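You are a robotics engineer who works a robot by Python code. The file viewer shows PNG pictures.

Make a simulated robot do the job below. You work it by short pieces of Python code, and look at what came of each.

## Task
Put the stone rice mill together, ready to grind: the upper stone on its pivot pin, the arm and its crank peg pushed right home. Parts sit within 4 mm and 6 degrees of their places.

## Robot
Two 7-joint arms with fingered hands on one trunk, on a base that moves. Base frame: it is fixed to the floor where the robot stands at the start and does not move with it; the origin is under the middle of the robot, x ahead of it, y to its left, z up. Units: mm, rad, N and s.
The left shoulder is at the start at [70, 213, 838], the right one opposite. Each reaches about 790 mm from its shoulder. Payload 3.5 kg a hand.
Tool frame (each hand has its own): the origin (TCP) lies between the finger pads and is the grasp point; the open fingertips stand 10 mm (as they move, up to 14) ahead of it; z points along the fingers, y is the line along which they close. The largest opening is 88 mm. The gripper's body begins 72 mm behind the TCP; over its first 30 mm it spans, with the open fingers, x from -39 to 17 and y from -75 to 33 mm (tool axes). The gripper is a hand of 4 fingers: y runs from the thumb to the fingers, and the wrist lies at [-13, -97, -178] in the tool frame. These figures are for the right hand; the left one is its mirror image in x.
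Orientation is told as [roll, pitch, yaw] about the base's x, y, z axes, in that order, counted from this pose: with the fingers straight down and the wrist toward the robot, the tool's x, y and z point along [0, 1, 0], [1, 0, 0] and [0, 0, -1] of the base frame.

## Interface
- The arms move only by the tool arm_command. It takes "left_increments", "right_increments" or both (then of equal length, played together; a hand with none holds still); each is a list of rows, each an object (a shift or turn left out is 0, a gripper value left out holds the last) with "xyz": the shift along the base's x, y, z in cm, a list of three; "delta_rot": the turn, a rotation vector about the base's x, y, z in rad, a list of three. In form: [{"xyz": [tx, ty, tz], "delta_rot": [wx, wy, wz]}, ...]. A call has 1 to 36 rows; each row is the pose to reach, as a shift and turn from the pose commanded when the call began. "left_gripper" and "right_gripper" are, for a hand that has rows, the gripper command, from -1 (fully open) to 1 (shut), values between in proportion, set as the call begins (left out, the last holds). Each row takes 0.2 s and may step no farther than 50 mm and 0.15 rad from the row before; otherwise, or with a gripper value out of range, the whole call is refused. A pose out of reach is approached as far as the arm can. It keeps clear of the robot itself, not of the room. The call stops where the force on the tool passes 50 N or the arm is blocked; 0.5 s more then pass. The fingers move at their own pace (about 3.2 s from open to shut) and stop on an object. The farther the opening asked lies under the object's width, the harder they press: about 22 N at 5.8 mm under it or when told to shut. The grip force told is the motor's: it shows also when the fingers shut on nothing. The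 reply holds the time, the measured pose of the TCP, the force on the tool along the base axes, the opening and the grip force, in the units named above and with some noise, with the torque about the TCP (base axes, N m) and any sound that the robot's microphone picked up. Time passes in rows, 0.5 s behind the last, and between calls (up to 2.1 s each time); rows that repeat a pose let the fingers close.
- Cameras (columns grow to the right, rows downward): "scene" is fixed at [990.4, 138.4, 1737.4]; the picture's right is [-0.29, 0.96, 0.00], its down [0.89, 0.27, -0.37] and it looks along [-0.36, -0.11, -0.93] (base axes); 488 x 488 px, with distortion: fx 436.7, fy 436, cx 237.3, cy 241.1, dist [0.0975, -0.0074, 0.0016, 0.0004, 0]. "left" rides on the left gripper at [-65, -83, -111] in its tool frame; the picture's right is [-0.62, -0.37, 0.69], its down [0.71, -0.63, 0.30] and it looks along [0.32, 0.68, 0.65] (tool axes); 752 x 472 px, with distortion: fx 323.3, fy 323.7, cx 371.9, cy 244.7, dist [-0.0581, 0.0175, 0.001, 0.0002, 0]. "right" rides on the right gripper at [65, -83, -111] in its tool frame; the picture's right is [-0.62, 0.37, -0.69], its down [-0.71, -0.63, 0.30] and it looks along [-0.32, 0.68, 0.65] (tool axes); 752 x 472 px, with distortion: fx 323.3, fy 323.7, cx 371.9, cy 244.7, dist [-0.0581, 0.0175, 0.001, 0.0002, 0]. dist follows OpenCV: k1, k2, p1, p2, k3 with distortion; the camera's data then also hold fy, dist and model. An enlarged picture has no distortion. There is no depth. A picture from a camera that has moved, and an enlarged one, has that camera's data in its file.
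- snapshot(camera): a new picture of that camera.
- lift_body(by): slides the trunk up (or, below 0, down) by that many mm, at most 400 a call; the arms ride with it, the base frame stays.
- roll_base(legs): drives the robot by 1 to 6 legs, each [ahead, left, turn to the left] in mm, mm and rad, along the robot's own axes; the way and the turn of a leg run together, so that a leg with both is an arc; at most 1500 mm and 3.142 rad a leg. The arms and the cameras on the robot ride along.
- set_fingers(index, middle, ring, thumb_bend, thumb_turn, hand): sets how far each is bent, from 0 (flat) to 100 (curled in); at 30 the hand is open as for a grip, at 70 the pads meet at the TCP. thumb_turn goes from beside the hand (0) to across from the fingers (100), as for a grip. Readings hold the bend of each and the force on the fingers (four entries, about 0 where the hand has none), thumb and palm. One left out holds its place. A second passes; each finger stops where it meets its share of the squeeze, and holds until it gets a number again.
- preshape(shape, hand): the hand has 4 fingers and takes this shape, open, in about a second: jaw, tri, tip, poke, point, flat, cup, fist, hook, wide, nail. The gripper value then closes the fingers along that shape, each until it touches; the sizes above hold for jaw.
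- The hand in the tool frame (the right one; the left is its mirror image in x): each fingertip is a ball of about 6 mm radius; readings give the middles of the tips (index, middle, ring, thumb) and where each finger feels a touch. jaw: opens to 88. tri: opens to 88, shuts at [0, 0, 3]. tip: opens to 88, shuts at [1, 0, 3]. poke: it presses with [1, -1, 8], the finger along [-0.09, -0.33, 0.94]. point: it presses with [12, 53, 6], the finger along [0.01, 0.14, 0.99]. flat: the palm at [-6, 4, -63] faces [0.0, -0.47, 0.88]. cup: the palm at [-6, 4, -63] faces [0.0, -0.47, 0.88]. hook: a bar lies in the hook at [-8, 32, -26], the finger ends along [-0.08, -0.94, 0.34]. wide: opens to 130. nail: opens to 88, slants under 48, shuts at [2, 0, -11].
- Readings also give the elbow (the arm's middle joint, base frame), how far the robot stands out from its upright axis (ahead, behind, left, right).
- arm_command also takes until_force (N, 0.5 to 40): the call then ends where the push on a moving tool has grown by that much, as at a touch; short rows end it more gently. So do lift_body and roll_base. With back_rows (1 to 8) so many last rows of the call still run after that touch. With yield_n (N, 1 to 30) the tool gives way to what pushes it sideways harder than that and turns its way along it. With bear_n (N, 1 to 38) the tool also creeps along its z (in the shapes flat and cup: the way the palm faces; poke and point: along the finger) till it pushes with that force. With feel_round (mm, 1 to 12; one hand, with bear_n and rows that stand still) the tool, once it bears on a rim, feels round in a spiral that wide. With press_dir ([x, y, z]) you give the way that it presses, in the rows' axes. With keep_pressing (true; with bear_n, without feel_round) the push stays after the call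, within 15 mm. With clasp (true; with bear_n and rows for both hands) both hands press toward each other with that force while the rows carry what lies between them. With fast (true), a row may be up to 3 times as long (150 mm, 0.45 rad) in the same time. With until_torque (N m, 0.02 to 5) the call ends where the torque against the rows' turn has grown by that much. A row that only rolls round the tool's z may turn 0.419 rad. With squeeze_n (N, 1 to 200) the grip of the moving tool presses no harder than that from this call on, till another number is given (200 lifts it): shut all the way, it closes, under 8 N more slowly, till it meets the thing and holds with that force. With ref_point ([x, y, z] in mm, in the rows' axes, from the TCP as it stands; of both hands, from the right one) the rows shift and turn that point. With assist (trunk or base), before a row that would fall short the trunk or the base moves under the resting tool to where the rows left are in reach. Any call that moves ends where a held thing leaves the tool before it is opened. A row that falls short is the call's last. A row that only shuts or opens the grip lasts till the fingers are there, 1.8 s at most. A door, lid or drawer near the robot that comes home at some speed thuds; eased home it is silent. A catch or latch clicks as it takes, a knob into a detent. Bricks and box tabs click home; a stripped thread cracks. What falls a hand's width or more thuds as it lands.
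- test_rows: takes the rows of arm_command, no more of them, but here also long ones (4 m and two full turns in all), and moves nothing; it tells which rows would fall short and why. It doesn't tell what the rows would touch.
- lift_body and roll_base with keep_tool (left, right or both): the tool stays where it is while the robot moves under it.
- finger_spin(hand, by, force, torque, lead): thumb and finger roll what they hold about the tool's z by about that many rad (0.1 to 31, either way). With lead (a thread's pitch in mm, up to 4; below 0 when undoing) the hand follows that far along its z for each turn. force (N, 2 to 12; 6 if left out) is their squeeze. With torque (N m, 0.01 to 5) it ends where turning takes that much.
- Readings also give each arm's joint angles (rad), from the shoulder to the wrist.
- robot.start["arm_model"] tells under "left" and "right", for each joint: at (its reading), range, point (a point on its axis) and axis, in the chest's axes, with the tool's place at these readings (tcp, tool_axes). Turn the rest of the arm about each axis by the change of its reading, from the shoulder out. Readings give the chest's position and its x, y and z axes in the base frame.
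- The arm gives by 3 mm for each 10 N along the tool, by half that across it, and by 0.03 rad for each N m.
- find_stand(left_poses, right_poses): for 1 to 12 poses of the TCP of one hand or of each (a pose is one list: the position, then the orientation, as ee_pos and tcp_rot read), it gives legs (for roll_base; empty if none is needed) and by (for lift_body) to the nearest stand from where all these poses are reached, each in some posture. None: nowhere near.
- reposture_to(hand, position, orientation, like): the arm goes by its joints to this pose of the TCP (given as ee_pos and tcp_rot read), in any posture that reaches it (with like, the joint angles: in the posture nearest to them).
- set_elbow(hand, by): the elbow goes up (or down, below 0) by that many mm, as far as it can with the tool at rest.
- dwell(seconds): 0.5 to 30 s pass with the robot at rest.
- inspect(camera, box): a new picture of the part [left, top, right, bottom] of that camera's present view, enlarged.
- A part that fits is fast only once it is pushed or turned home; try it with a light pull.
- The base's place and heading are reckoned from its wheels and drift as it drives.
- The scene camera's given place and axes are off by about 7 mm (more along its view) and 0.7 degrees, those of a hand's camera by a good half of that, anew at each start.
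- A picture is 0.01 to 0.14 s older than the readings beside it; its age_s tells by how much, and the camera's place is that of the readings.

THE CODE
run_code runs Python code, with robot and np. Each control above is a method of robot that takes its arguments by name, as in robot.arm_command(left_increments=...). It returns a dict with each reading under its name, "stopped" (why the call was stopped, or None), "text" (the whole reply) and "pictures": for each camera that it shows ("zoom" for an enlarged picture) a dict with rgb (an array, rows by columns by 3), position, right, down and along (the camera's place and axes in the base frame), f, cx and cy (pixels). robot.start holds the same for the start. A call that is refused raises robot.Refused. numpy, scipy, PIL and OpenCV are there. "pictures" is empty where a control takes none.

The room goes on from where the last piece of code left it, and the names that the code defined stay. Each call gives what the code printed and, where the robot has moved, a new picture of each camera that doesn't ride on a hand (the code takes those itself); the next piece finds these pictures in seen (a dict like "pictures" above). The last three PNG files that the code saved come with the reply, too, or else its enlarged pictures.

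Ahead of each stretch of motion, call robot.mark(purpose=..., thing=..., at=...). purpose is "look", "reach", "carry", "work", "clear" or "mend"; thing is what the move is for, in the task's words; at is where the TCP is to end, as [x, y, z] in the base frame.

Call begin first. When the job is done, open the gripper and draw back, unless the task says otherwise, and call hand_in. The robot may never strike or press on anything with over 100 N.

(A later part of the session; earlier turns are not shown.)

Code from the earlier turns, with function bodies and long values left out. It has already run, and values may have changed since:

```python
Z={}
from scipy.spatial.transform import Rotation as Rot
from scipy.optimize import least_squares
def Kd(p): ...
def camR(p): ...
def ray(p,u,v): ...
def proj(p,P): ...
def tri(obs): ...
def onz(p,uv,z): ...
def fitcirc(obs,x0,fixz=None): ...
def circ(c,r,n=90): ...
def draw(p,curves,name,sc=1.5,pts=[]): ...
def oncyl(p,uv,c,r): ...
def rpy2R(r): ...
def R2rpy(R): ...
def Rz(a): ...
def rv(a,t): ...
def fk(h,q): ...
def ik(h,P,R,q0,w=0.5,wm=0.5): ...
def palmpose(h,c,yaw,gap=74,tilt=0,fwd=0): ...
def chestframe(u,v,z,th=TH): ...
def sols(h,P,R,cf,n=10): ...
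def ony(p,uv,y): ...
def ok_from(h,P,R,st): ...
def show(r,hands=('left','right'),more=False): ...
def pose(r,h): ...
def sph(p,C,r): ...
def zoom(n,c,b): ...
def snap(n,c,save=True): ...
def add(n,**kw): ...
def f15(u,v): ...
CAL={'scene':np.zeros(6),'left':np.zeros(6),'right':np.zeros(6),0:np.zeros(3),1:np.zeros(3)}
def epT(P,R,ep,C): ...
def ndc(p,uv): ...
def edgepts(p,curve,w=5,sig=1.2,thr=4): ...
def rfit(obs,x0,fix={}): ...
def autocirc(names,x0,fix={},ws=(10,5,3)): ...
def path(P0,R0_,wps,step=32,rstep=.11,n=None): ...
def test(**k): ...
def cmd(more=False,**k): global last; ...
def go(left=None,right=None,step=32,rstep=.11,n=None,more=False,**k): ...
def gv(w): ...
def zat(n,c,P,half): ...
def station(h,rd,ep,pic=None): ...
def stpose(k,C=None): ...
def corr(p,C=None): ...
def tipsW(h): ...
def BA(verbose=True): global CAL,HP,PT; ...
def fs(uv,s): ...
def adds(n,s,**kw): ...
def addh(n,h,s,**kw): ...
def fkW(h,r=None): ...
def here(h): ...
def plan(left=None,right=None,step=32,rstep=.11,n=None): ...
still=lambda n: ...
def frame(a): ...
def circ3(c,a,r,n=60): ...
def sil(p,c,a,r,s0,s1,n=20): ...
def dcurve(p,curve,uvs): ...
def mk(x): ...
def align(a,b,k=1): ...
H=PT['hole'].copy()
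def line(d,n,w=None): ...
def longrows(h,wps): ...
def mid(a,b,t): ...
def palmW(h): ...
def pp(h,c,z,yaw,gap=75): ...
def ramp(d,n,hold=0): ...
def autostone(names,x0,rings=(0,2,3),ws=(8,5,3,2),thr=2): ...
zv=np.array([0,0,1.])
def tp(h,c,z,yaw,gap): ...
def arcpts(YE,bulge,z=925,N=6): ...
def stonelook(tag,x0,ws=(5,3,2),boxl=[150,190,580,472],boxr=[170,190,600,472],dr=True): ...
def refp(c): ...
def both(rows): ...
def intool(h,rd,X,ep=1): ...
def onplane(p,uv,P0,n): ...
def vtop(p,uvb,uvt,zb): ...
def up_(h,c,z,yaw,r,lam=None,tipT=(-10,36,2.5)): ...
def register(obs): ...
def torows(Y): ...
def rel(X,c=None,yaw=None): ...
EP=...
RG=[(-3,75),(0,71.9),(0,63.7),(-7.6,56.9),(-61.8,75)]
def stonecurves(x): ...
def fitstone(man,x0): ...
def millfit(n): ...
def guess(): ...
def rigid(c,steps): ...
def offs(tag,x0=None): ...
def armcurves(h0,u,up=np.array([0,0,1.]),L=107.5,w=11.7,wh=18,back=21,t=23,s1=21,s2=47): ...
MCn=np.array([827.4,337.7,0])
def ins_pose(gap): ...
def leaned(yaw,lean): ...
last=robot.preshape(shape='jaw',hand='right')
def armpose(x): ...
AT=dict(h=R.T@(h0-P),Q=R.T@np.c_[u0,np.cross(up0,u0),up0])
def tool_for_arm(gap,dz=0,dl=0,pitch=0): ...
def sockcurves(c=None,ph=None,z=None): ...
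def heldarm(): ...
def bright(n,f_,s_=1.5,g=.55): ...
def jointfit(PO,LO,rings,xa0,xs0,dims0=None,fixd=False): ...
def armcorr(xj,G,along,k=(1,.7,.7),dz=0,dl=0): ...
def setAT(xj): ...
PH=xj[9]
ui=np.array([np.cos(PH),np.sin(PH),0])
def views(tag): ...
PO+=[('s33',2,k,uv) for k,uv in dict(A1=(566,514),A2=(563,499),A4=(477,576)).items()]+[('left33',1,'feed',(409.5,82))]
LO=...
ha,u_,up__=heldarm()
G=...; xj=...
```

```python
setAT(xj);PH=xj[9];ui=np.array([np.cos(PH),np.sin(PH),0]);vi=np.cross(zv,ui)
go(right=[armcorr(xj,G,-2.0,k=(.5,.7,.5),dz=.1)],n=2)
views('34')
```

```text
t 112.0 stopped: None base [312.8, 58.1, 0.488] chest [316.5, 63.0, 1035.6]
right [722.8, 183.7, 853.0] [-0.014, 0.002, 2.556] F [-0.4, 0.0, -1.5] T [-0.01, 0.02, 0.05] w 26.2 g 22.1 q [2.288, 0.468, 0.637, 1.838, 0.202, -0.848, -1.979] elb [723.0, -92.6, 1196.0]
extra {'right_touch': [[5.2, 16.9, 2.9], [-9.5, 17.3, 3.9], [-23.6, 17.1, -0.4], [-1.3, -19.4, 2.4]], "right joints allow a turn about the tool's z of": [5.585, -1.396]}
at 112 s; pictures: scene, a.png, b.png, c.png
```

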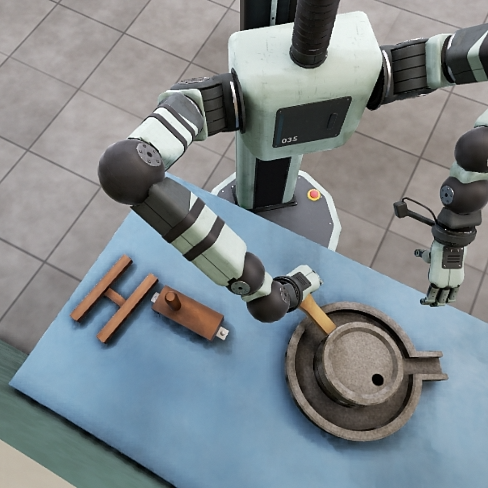

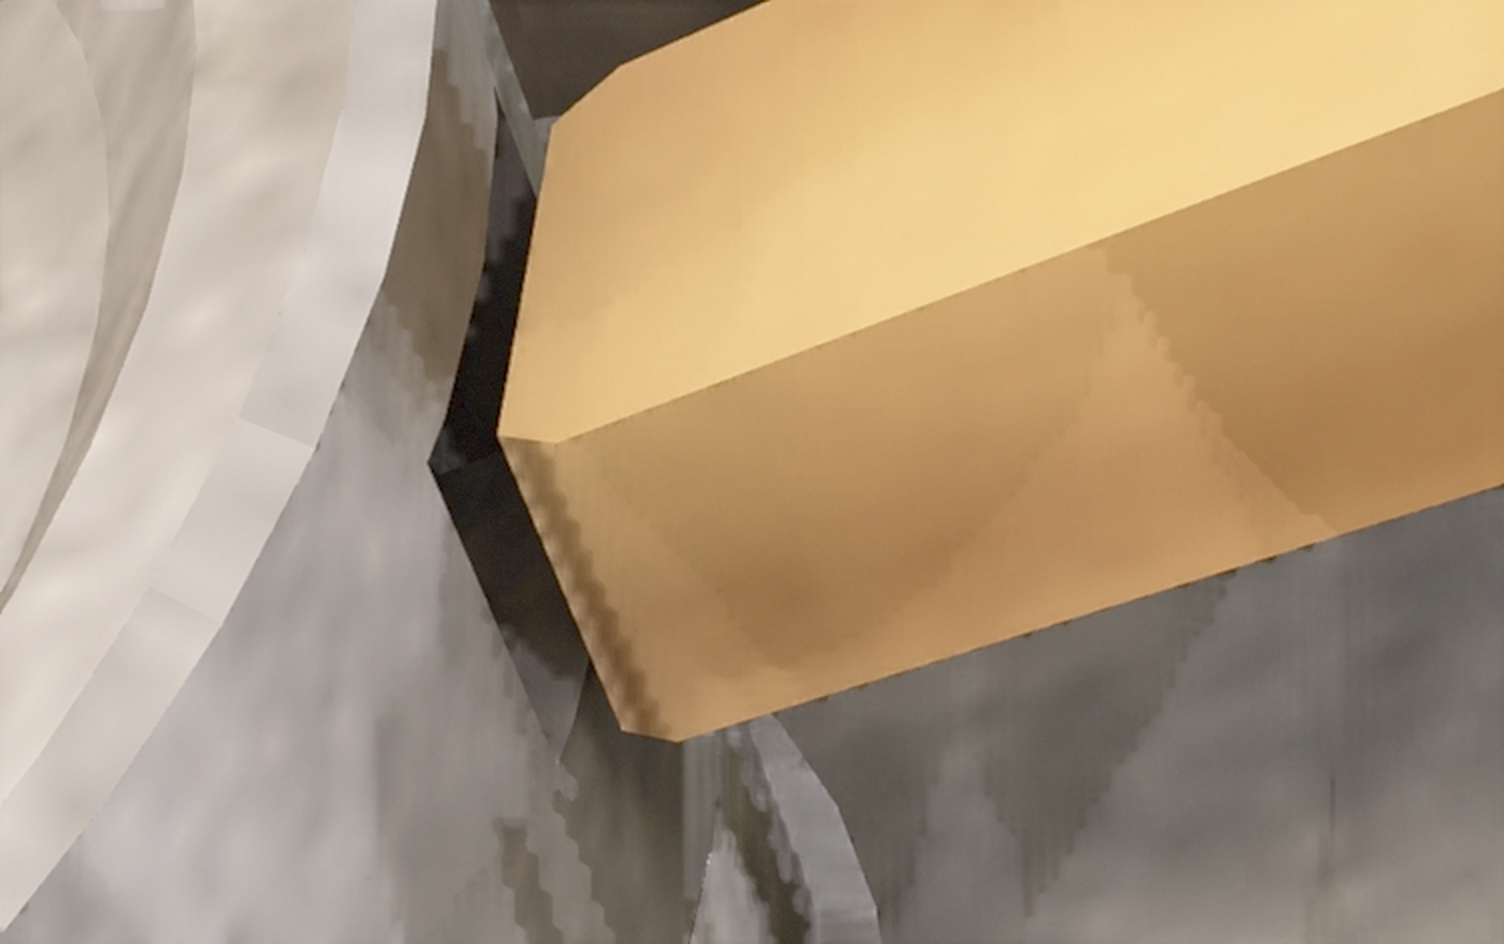

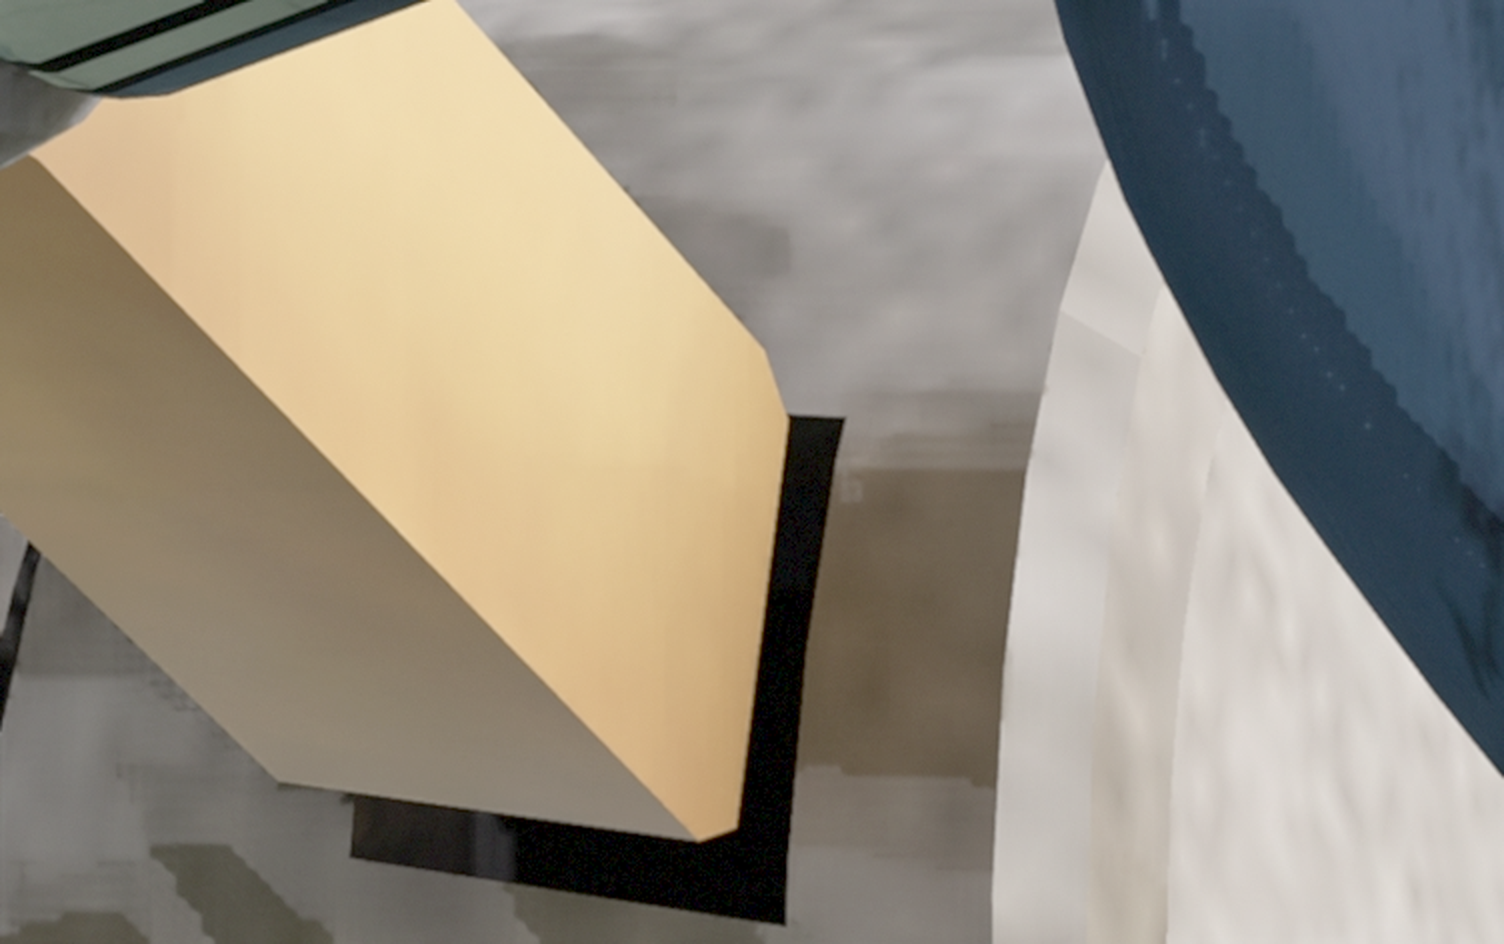

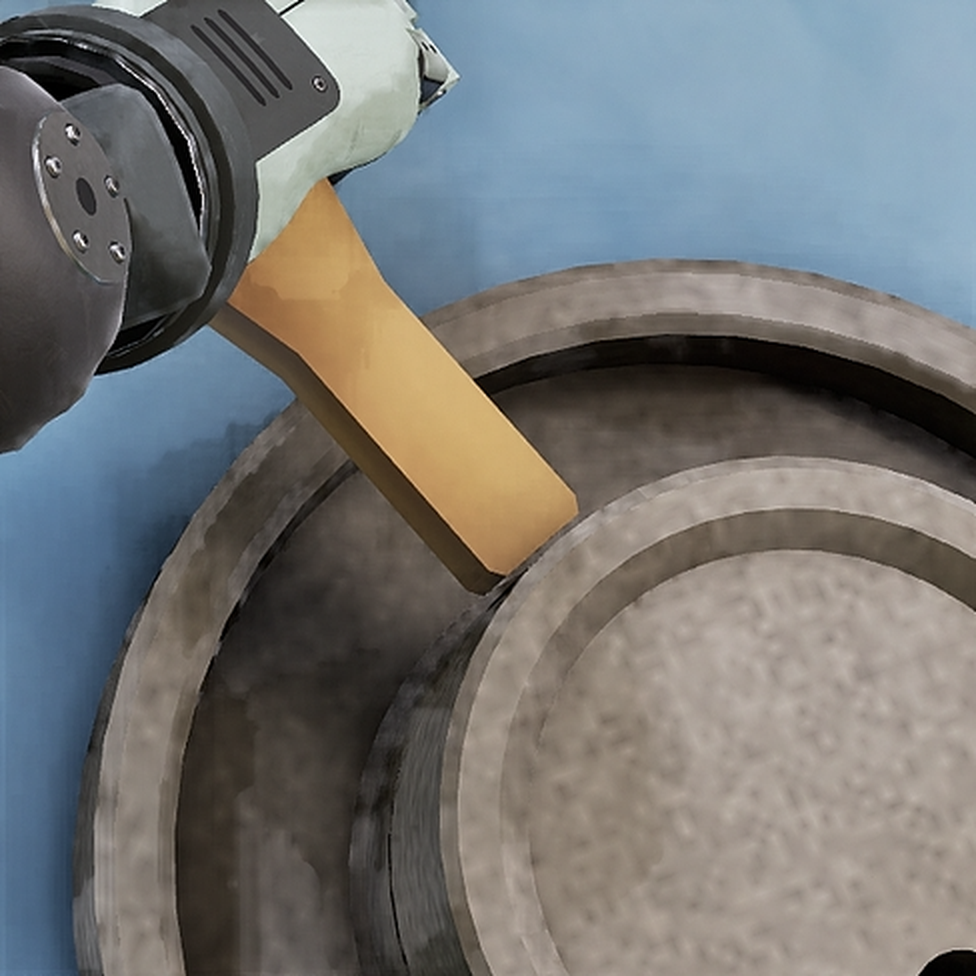

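```python
def quick(tag,Lp,Rp):
    T3={k:tri([(corr('l'+tag+'s'),fs(Lp[k],2)),(corr('r'+tag+'s'),fs(Rp[k],2))])[0] for k in Lp}
    m=(T3['STL']+T3['STR'])/2;Q=Rz(PH)
    print({k:((v-m)@Q).round(2).tolist() for k,v in T3.items()});e=(np.mean([T3[k] for k in('A1','A2','A3','A4')],0)-m)@Q+[1.5,0,.2];print('tip error',e);return e
e=quick('34',dict(A1=(498,435),A2=(558,442),A3=(552,127),A4=(620,67),STL=(429,462),STR=(497,85)),dict(A1=(790,420),A2=(766,350),A3=(738,829),A4=(699,843),STL=(845,418),STR=(786,925)))
print(Z['l34s']['age_s'],Z['r34s']['age_s'])
```

```text
{'A1': [-2.63, 10.6, -1.53], 'A2': [-5.71, 12.59, -1.53], 'A3': [-2.68, -9.37, -1.49], 'A4': [-5.7, -11.49, -1.51], 'STL': [0.06, 12.25, -0.05], 'STR': [-0.06, -12.25, 0.05]}
tip error [-2.68  0.58 -1.31]
0.031 0.021
at 112 s; pictures: none, as the robot has not moved
```

```python
cmd(right_increments=ramp(zv*1.3+ui*.8-vi*.3,1,2))
views('35')
```

```text
t 112.9 stopped: None base [312.8, 58.1, 0.488] chest [316.6, 63.1, 1035.6]
right [723.7, 182.9, 856.1] [-0.016, 0.002, 2.556] F [0.8, -1.1, -0.8] T [-0.02, -0.01, 0.0] w 26.0 g 22.7 q [2.292, 0.468, 0.637, 1.834, 0.202, -0.853, -1.977] elb [726.1, -92.8, 1195.1]
extra {'left_mean force': [-0.17, 0.34, -0.12], 'right_mean force': [0.06, -0.57, -0.55], 'right_touch': [[5.4, 16.7, 3.0], [-9.9, 16.8, 4.5], [-22.9, 17.0, 0.4], [-1.2, -18.7, 2.4]], "right joints allow a turn about the tool's z of": [5.585, -1.396]}
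at 113 s; pictures: scene, a.png, b.png, c.png
```

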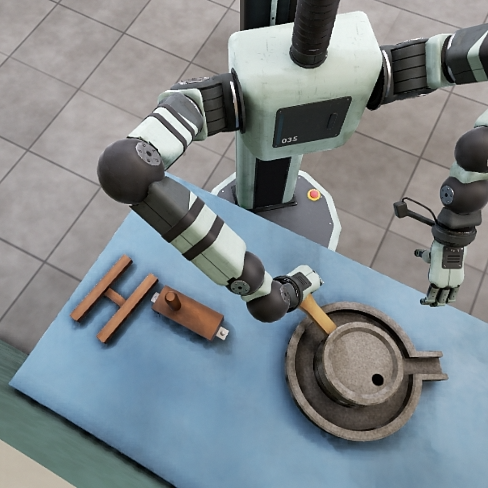

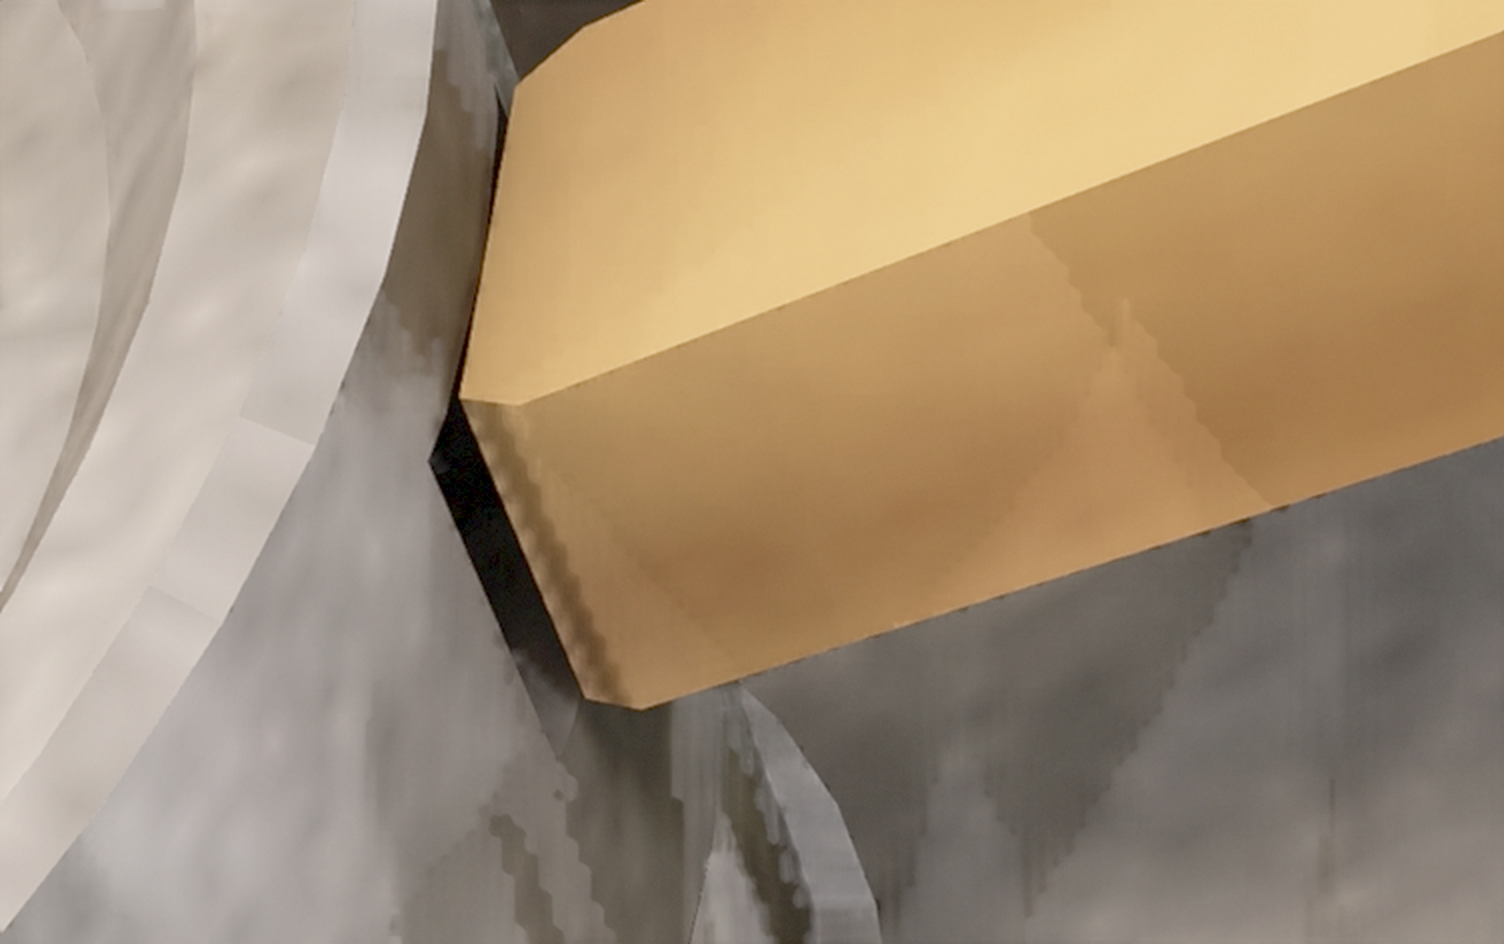

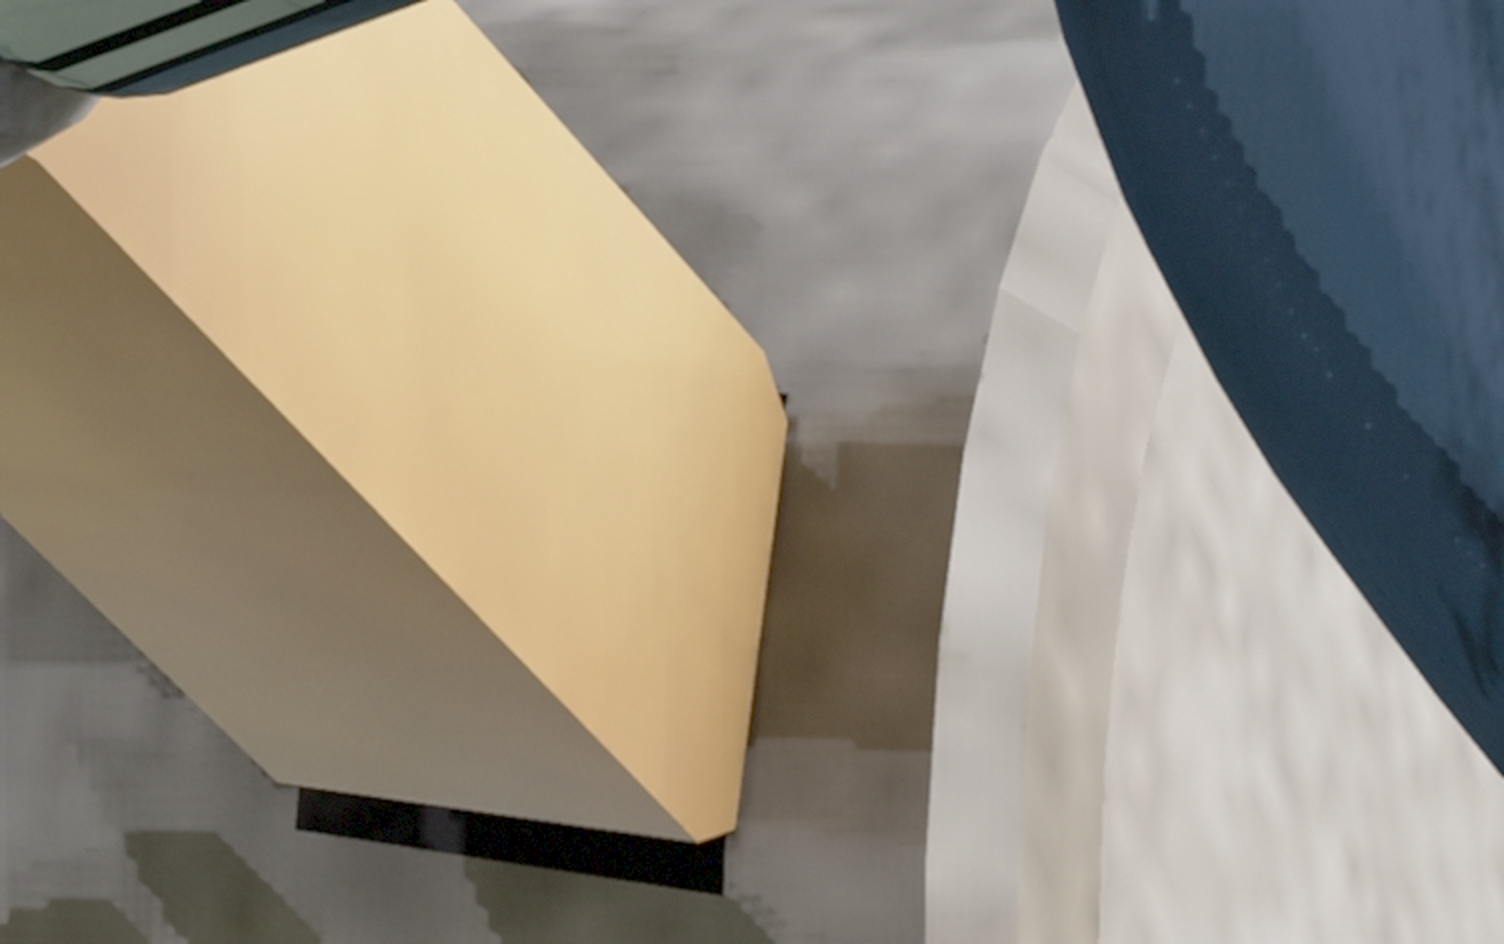

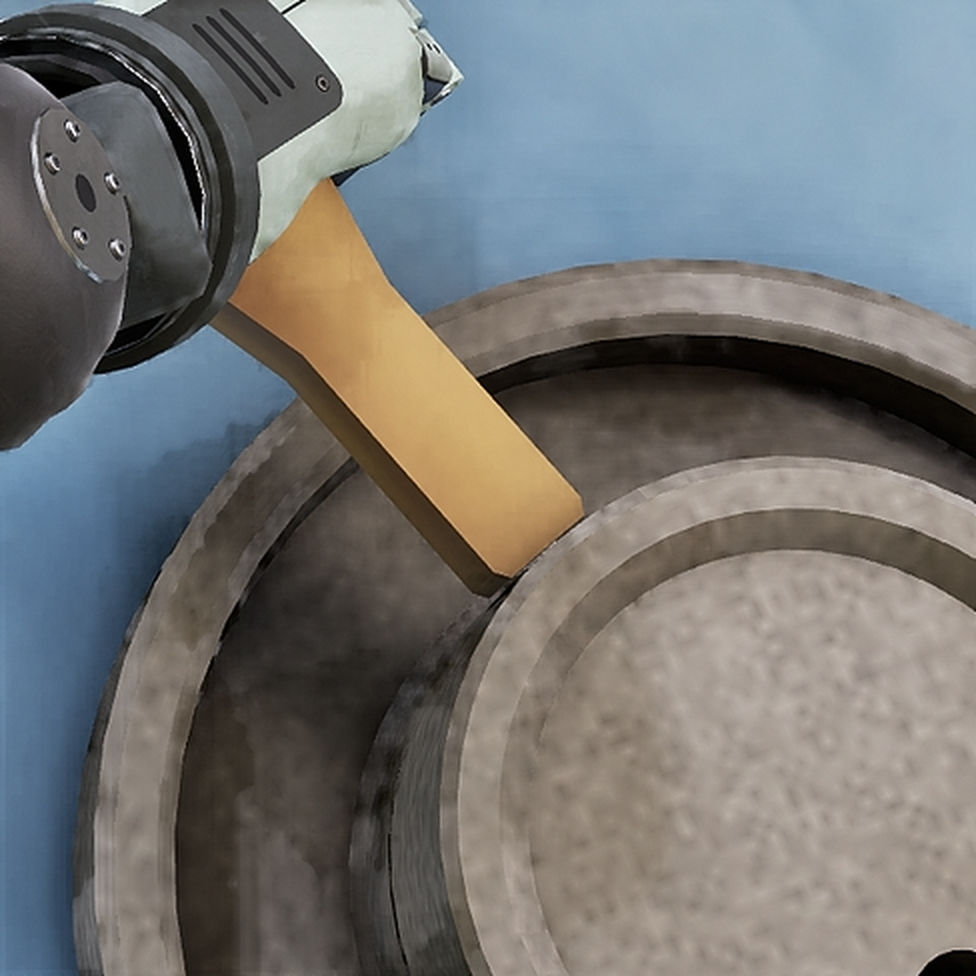

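```python
e=quick('35',dict(A1=(461,398),A2=(521,405),A3=(516,87),A4=(584,27),STL=(429,461),STR=(497,84)),dict(A1=(788,421),A2=(765,351),A3=(736,830),A4=(697,844),STL=(787,394),STR=(723,895)))
```

```text
{'A1': [-1.53, 10.09, 1.16], 'A2': [-4.62, 12.12, 1.17], 'A3': [-1.59, -10.0, 1.22], 'A4': [-4.6, -12.12, 1.17], 'STL': [0.03, 12.33, -0.01], 'STR': [-0.03, -12.33, 0.01]}
tip error [-1.59  0.02  1.38]
at 113 s; pictures: none, as the robot has not moved
```

```python
cmd(right_increments=torows([np.r_[-zv*1.4+ui*d,0,0,0] for d in(0,0,0,.6,1.4,2.4,3.6,5,7,9,11,11)]),until_force=4,more=True)
views('36')
```

```text
t 115.6 stopped: None base [312.8, 58.1, 0.488] chest [316.5, 63.1, 1035.6]
right [730.3, 192.5, 853.3] [-0.016, 0.0, 2.558] F [-0.7, 0.5, -1.3] T [-0.01, -0.01, -0.01] w 25.7 g 22.5 q [2.267, 0.443, 0.646, 1.785, 0.194, -0.871, -1.974] elb [728.1, -85.3, 1192.4]
    jaw bend [57.0, 57.0, 57.0, 55.0, 100.0] ff [11.7, 6.4, 2.8, 0.0, 20.6, 0.1] tips [[4.9, 20.0, 2.8], [-9.5, 20.6, 3.8], [-22.5, 22.0, 0.0], [-0.2, -21.6, 1.5]]
extra {'right_touch': [[4.5, 16.5, 2.8], [-9.8, 17.7, 4.4], [-23.2, 16.5, 0.2], [-0.3, -19.5, 1.6]], "right joints allow a turn about the tool's z of": [3.665, -1.396]}
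at 116 s; pictures: scene, a.png, b.png, c.png
```

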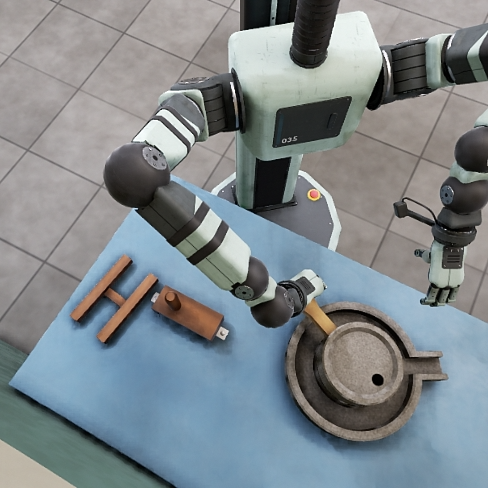

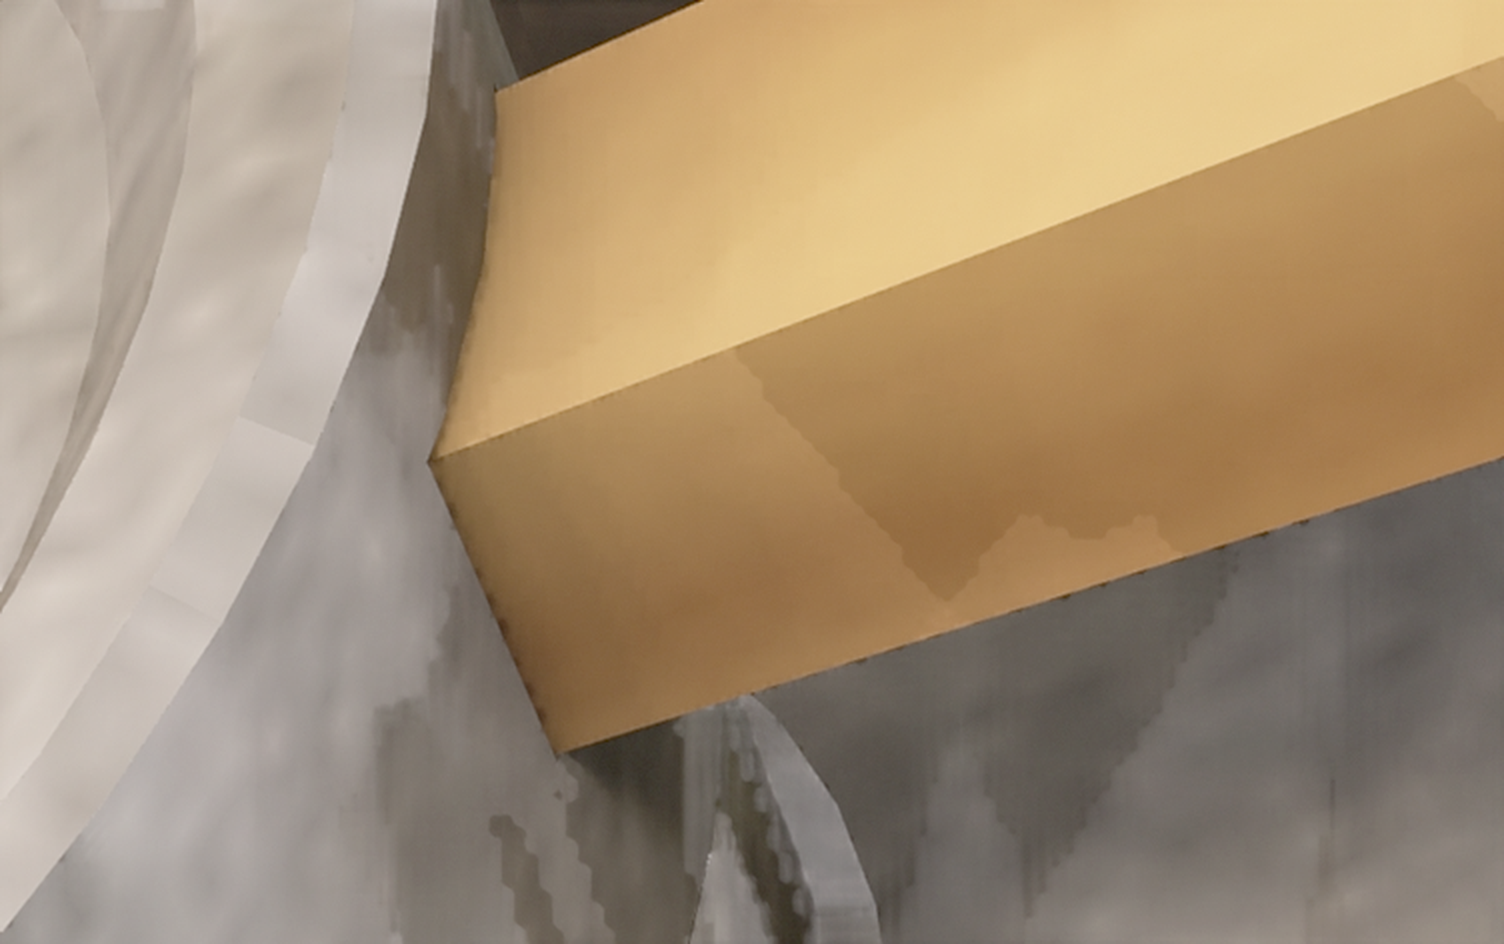

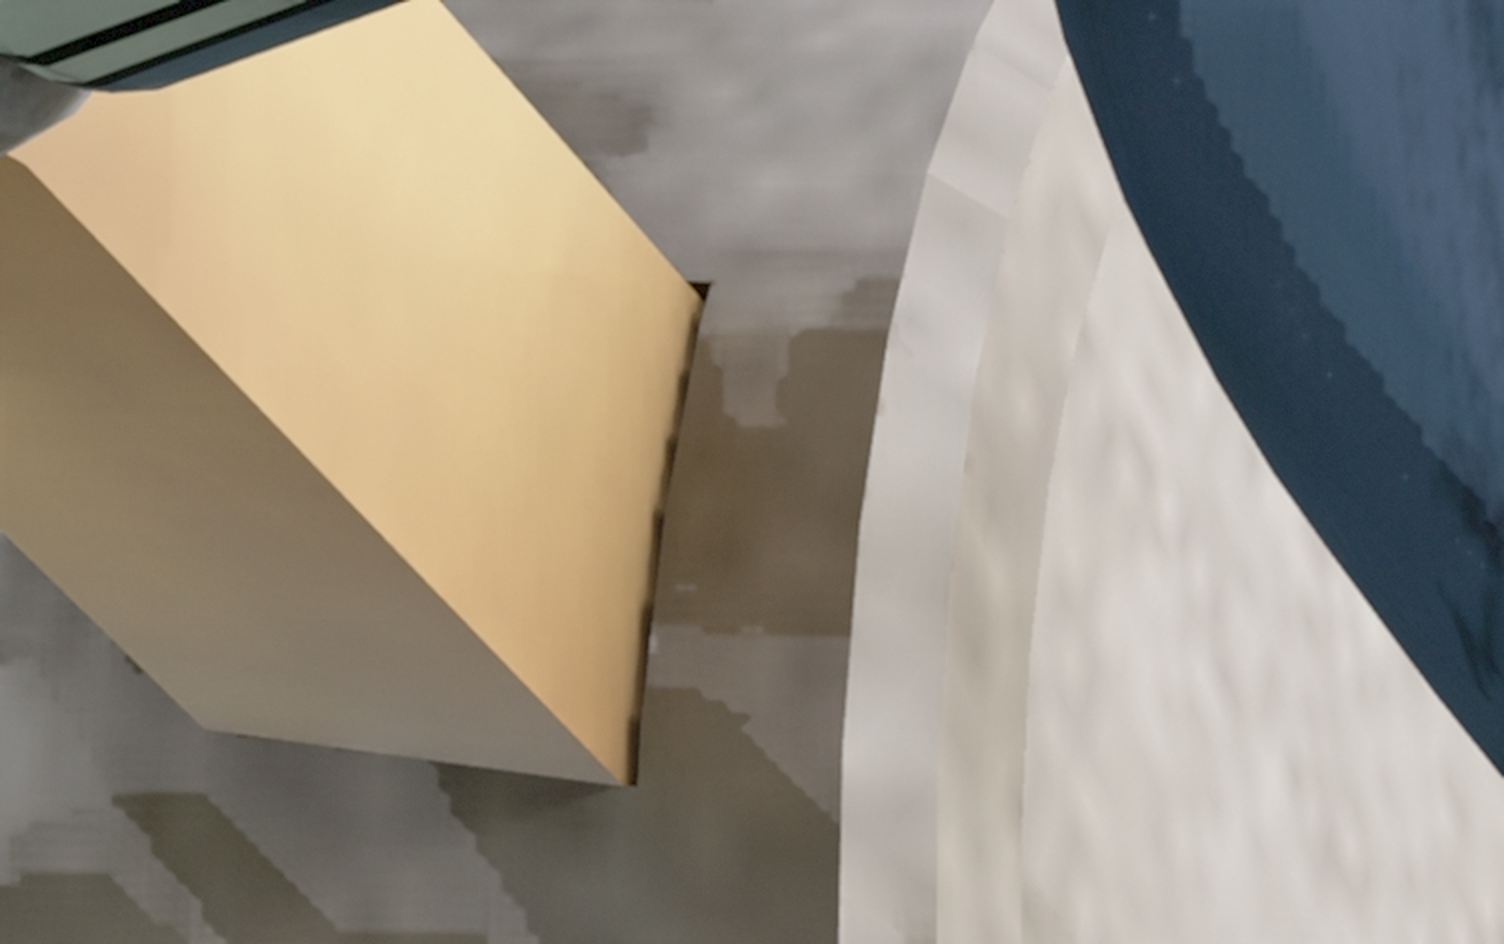

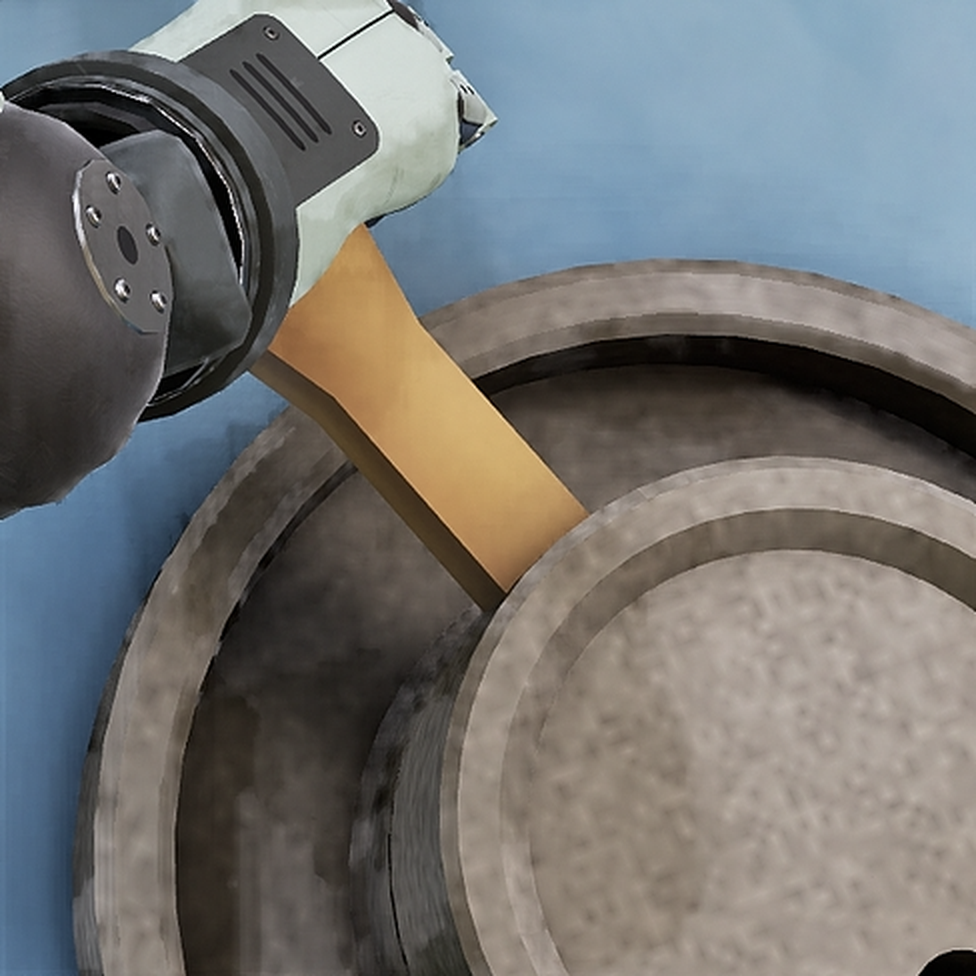

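```python
P36=here('right')[0]
robot.mark(purpose='work',thing='arm',at=(P36+ui*33).round().tolist())
cmd(right_increments=line(ui*52,13),until_force=14,more=True)
print('moved',(here('right')[0]-P36)@Rz(PH),'F',np.array(last['right_wrist_force'])@Rz(PH))
def depthview(tag):
    zoom('l'+tag,'left',[530,0,752,140]);zoom('r'+tag,'right',[260,240,560,472]);zat('s'+tag,'scene',MCn-ui*60+zv*860,60)
    hh=onz(corr('r'+tag),fs((597,294),2),860.7)
    d=180+(hh-MCn)@ui;print('depth approx',d)
    hh=MCn-ui*(180-d)+zv*860.7
    for n,f_,s_ in(('l'+tag,'a.png',1.5),('r'+tag,'b.png',2),('s'+tag,'c.png',2)): draw(corr(n),armcurves(hh,ui,w=12,t=24)+[circ([*MCn[:2],871.3],75),circ([*H[:2],798.6],134.5)],f_,s_)
depthview('37')
```

```text
t 118.6 stopped: None base [312.8, 58.1, 0.488] chest [315.5, 61.5, 1035.3]
right [755.6, 231.0, 854.3] [-0.015, 0.0, 2.559] F [-5.8, -9.1, -0.7] T [-0.02, 0.04, 0.04] w 26.2 g 22.1 q [2.168, 0.33, 0.677, 1.55, 0.166, -0.976, -1.95] elb [730.2, -43.8, 1177.5]
    jaw bend [57.0, 57.0, 59.0, 55.0, 100.0] ff [12.9, 8.0, 1.2, 0.1, 21.2, 0.0] tips [[5.7, 20.8, 2.7], [-9.6, 19.8, 2.8], [-22.8, 18.5, 0.2], [0.8, -22.1, 2.0]]
extra {'right_touch': [[5.8, 17.5, 2.7], [-8.8, 16.7, 2.7], [-22.0, 14.3, 0.3], [1.0, -18.5, 2.0]], "right joints allow a turn about the tool's z of": [3.142, -1.571]}
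moved [45.57  0.09  0.91] F [-10.79  -0.3   -0.7 ]
depth approx 55.467904924446586
at 119 s; pictures: scene, a.png, b.png, c.png
```

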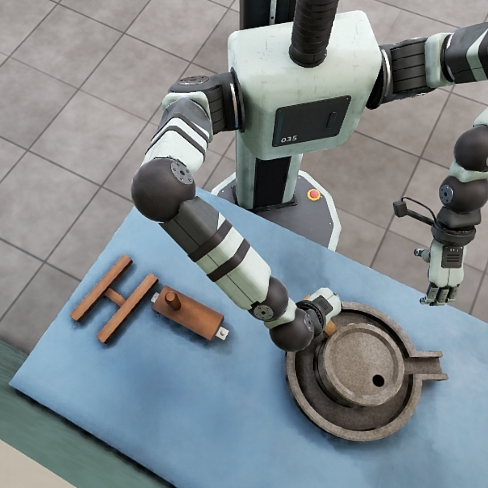

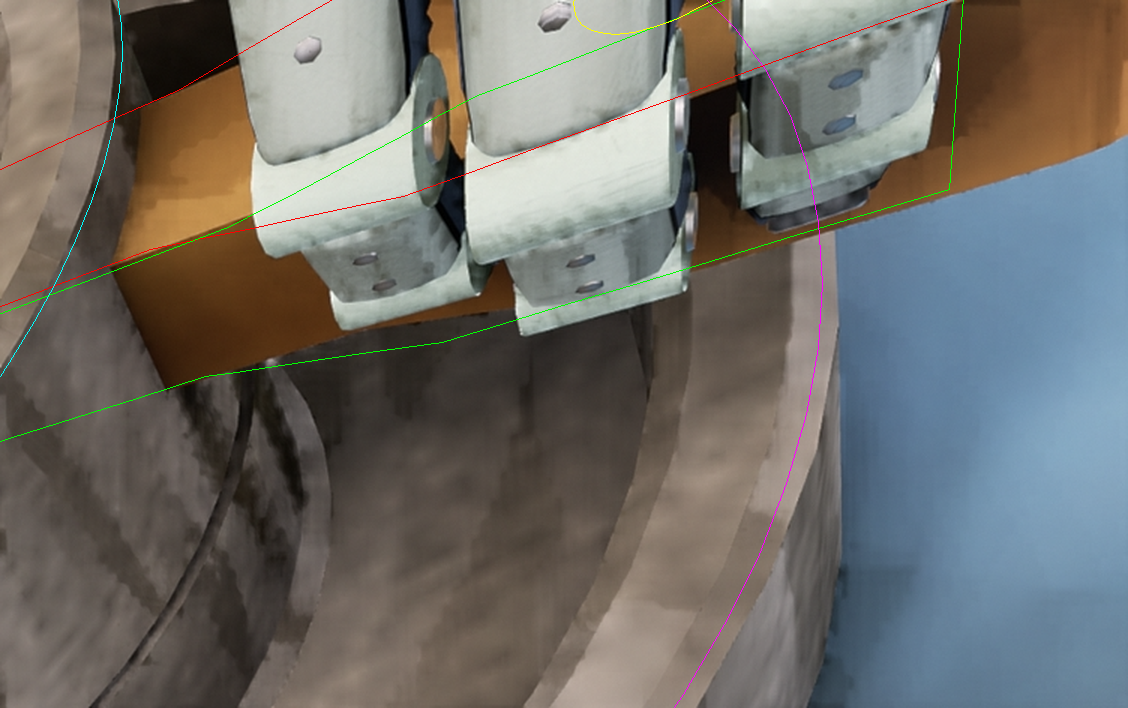

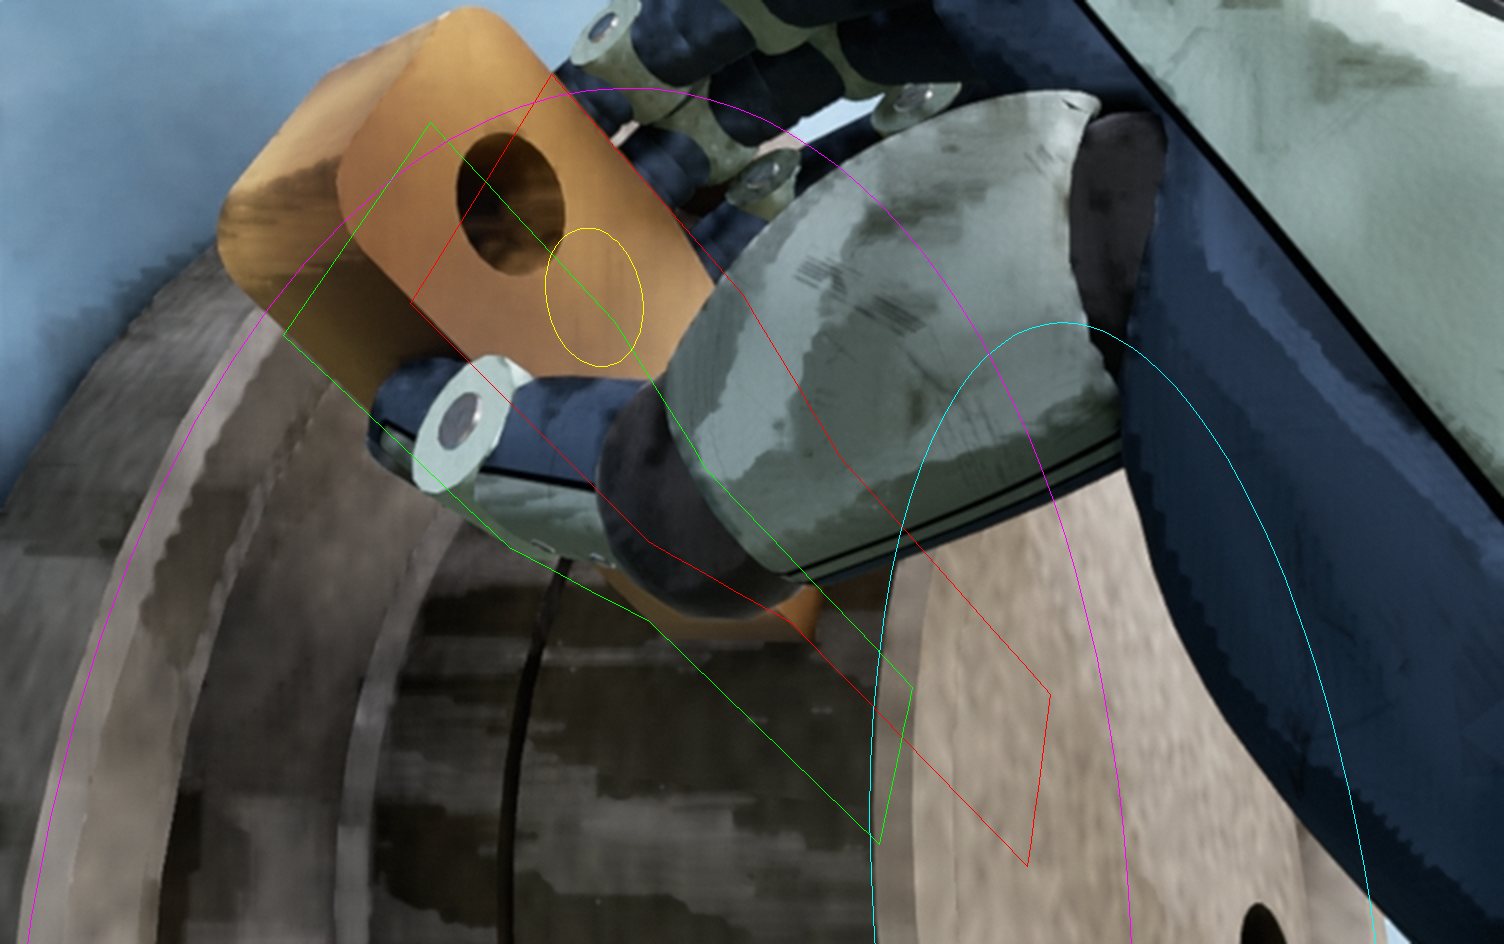

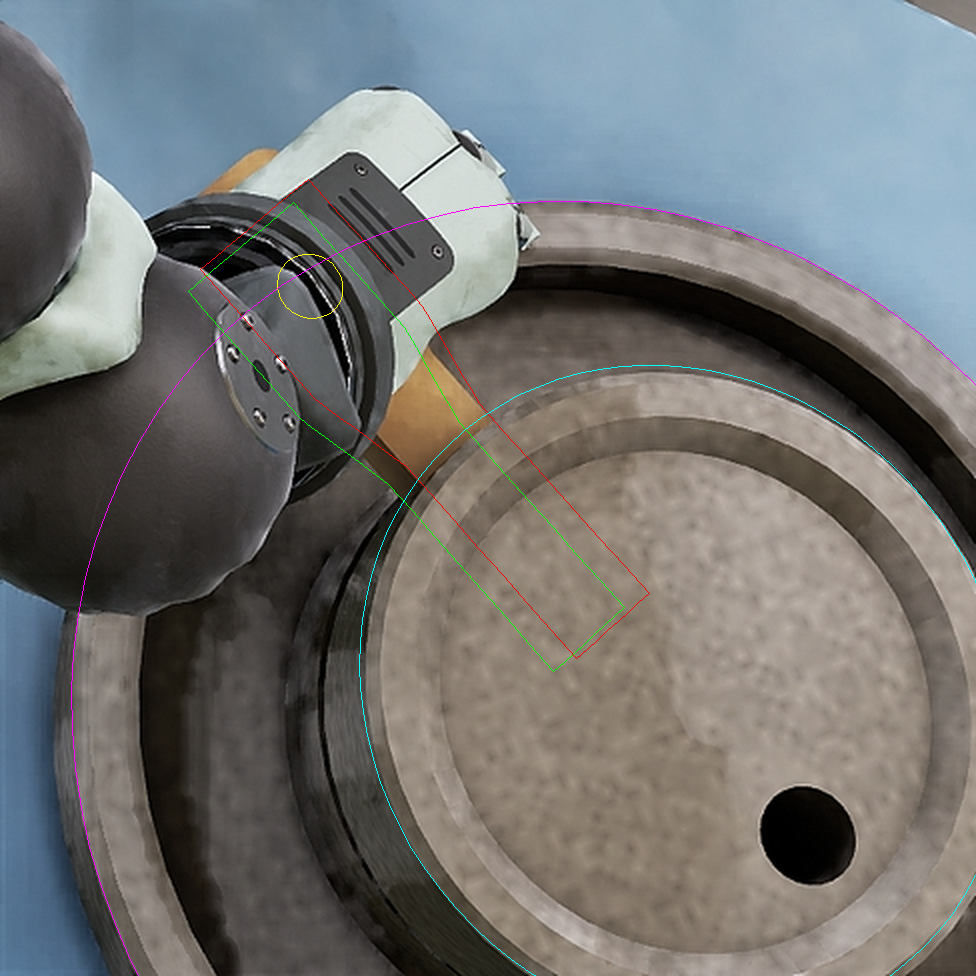

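```python
def stonexy(n,x0=None,z=874.3):
    x0=MCn if x0 is None else x0
    return autocirc([n],[x0[0],x0[1],z,63.7],{2:z,3:63.7},ws=(7,3,2))[0][:2]
sxy=stonexy('s37');print('stone',sxy,'before',stonexy('s36'),'basin',millfit('s37'))
zoom('r37w','right',[100,200,560,472]);cr=autocirc(['r37w','r37'],[*sxy,871.3,75],{2:871.3,3:75},ws=(5,3,2));print(cr)
hh=onz(corr('r37'),fs((511,204),2),860.7);print('hole',(hh-np.r_[cr[0][:2],0])@Rz(PH))
END=np.r_[sxy,848.7]-ui*(145+20)
RF=rpy2R([0,0,PH]);KN=np.array([-10,35,-63.])
def fistpose(gap): return END-ui*gap-RF@KN,RF
P,R=here('right')
W=[(P-ui*6,R),(P-ui*30+zv*38,R),(P-ui*85+zv*20,rpy2R([0,0,1.7])),fistpose(20),fistpose(-30)]
print(fistpose(20)[0],robot.test_rows(right_increments=longrows('right',W))['text'])
```

```text
stone [828.59 339.15] before [827.39 337.44] basin [828.37 337.73]
(array([828.11, 338.11, 871.3 ,  75.  ]), np.float64(0.11), 29)
hole [-141.1     0.38  860.7 ]
[696.94 162.6  785.7 ] every row is in reach
right fingertips at the last pose, as now bent (base frame): [[738.0, 229.0, 782.0], [750.0, 221.0, 782.0], [760.0, 211.0, 785.0], [717.0, 191.0, 783.0]]
at 119 s; pictures: scene, 358_zoom.png
```

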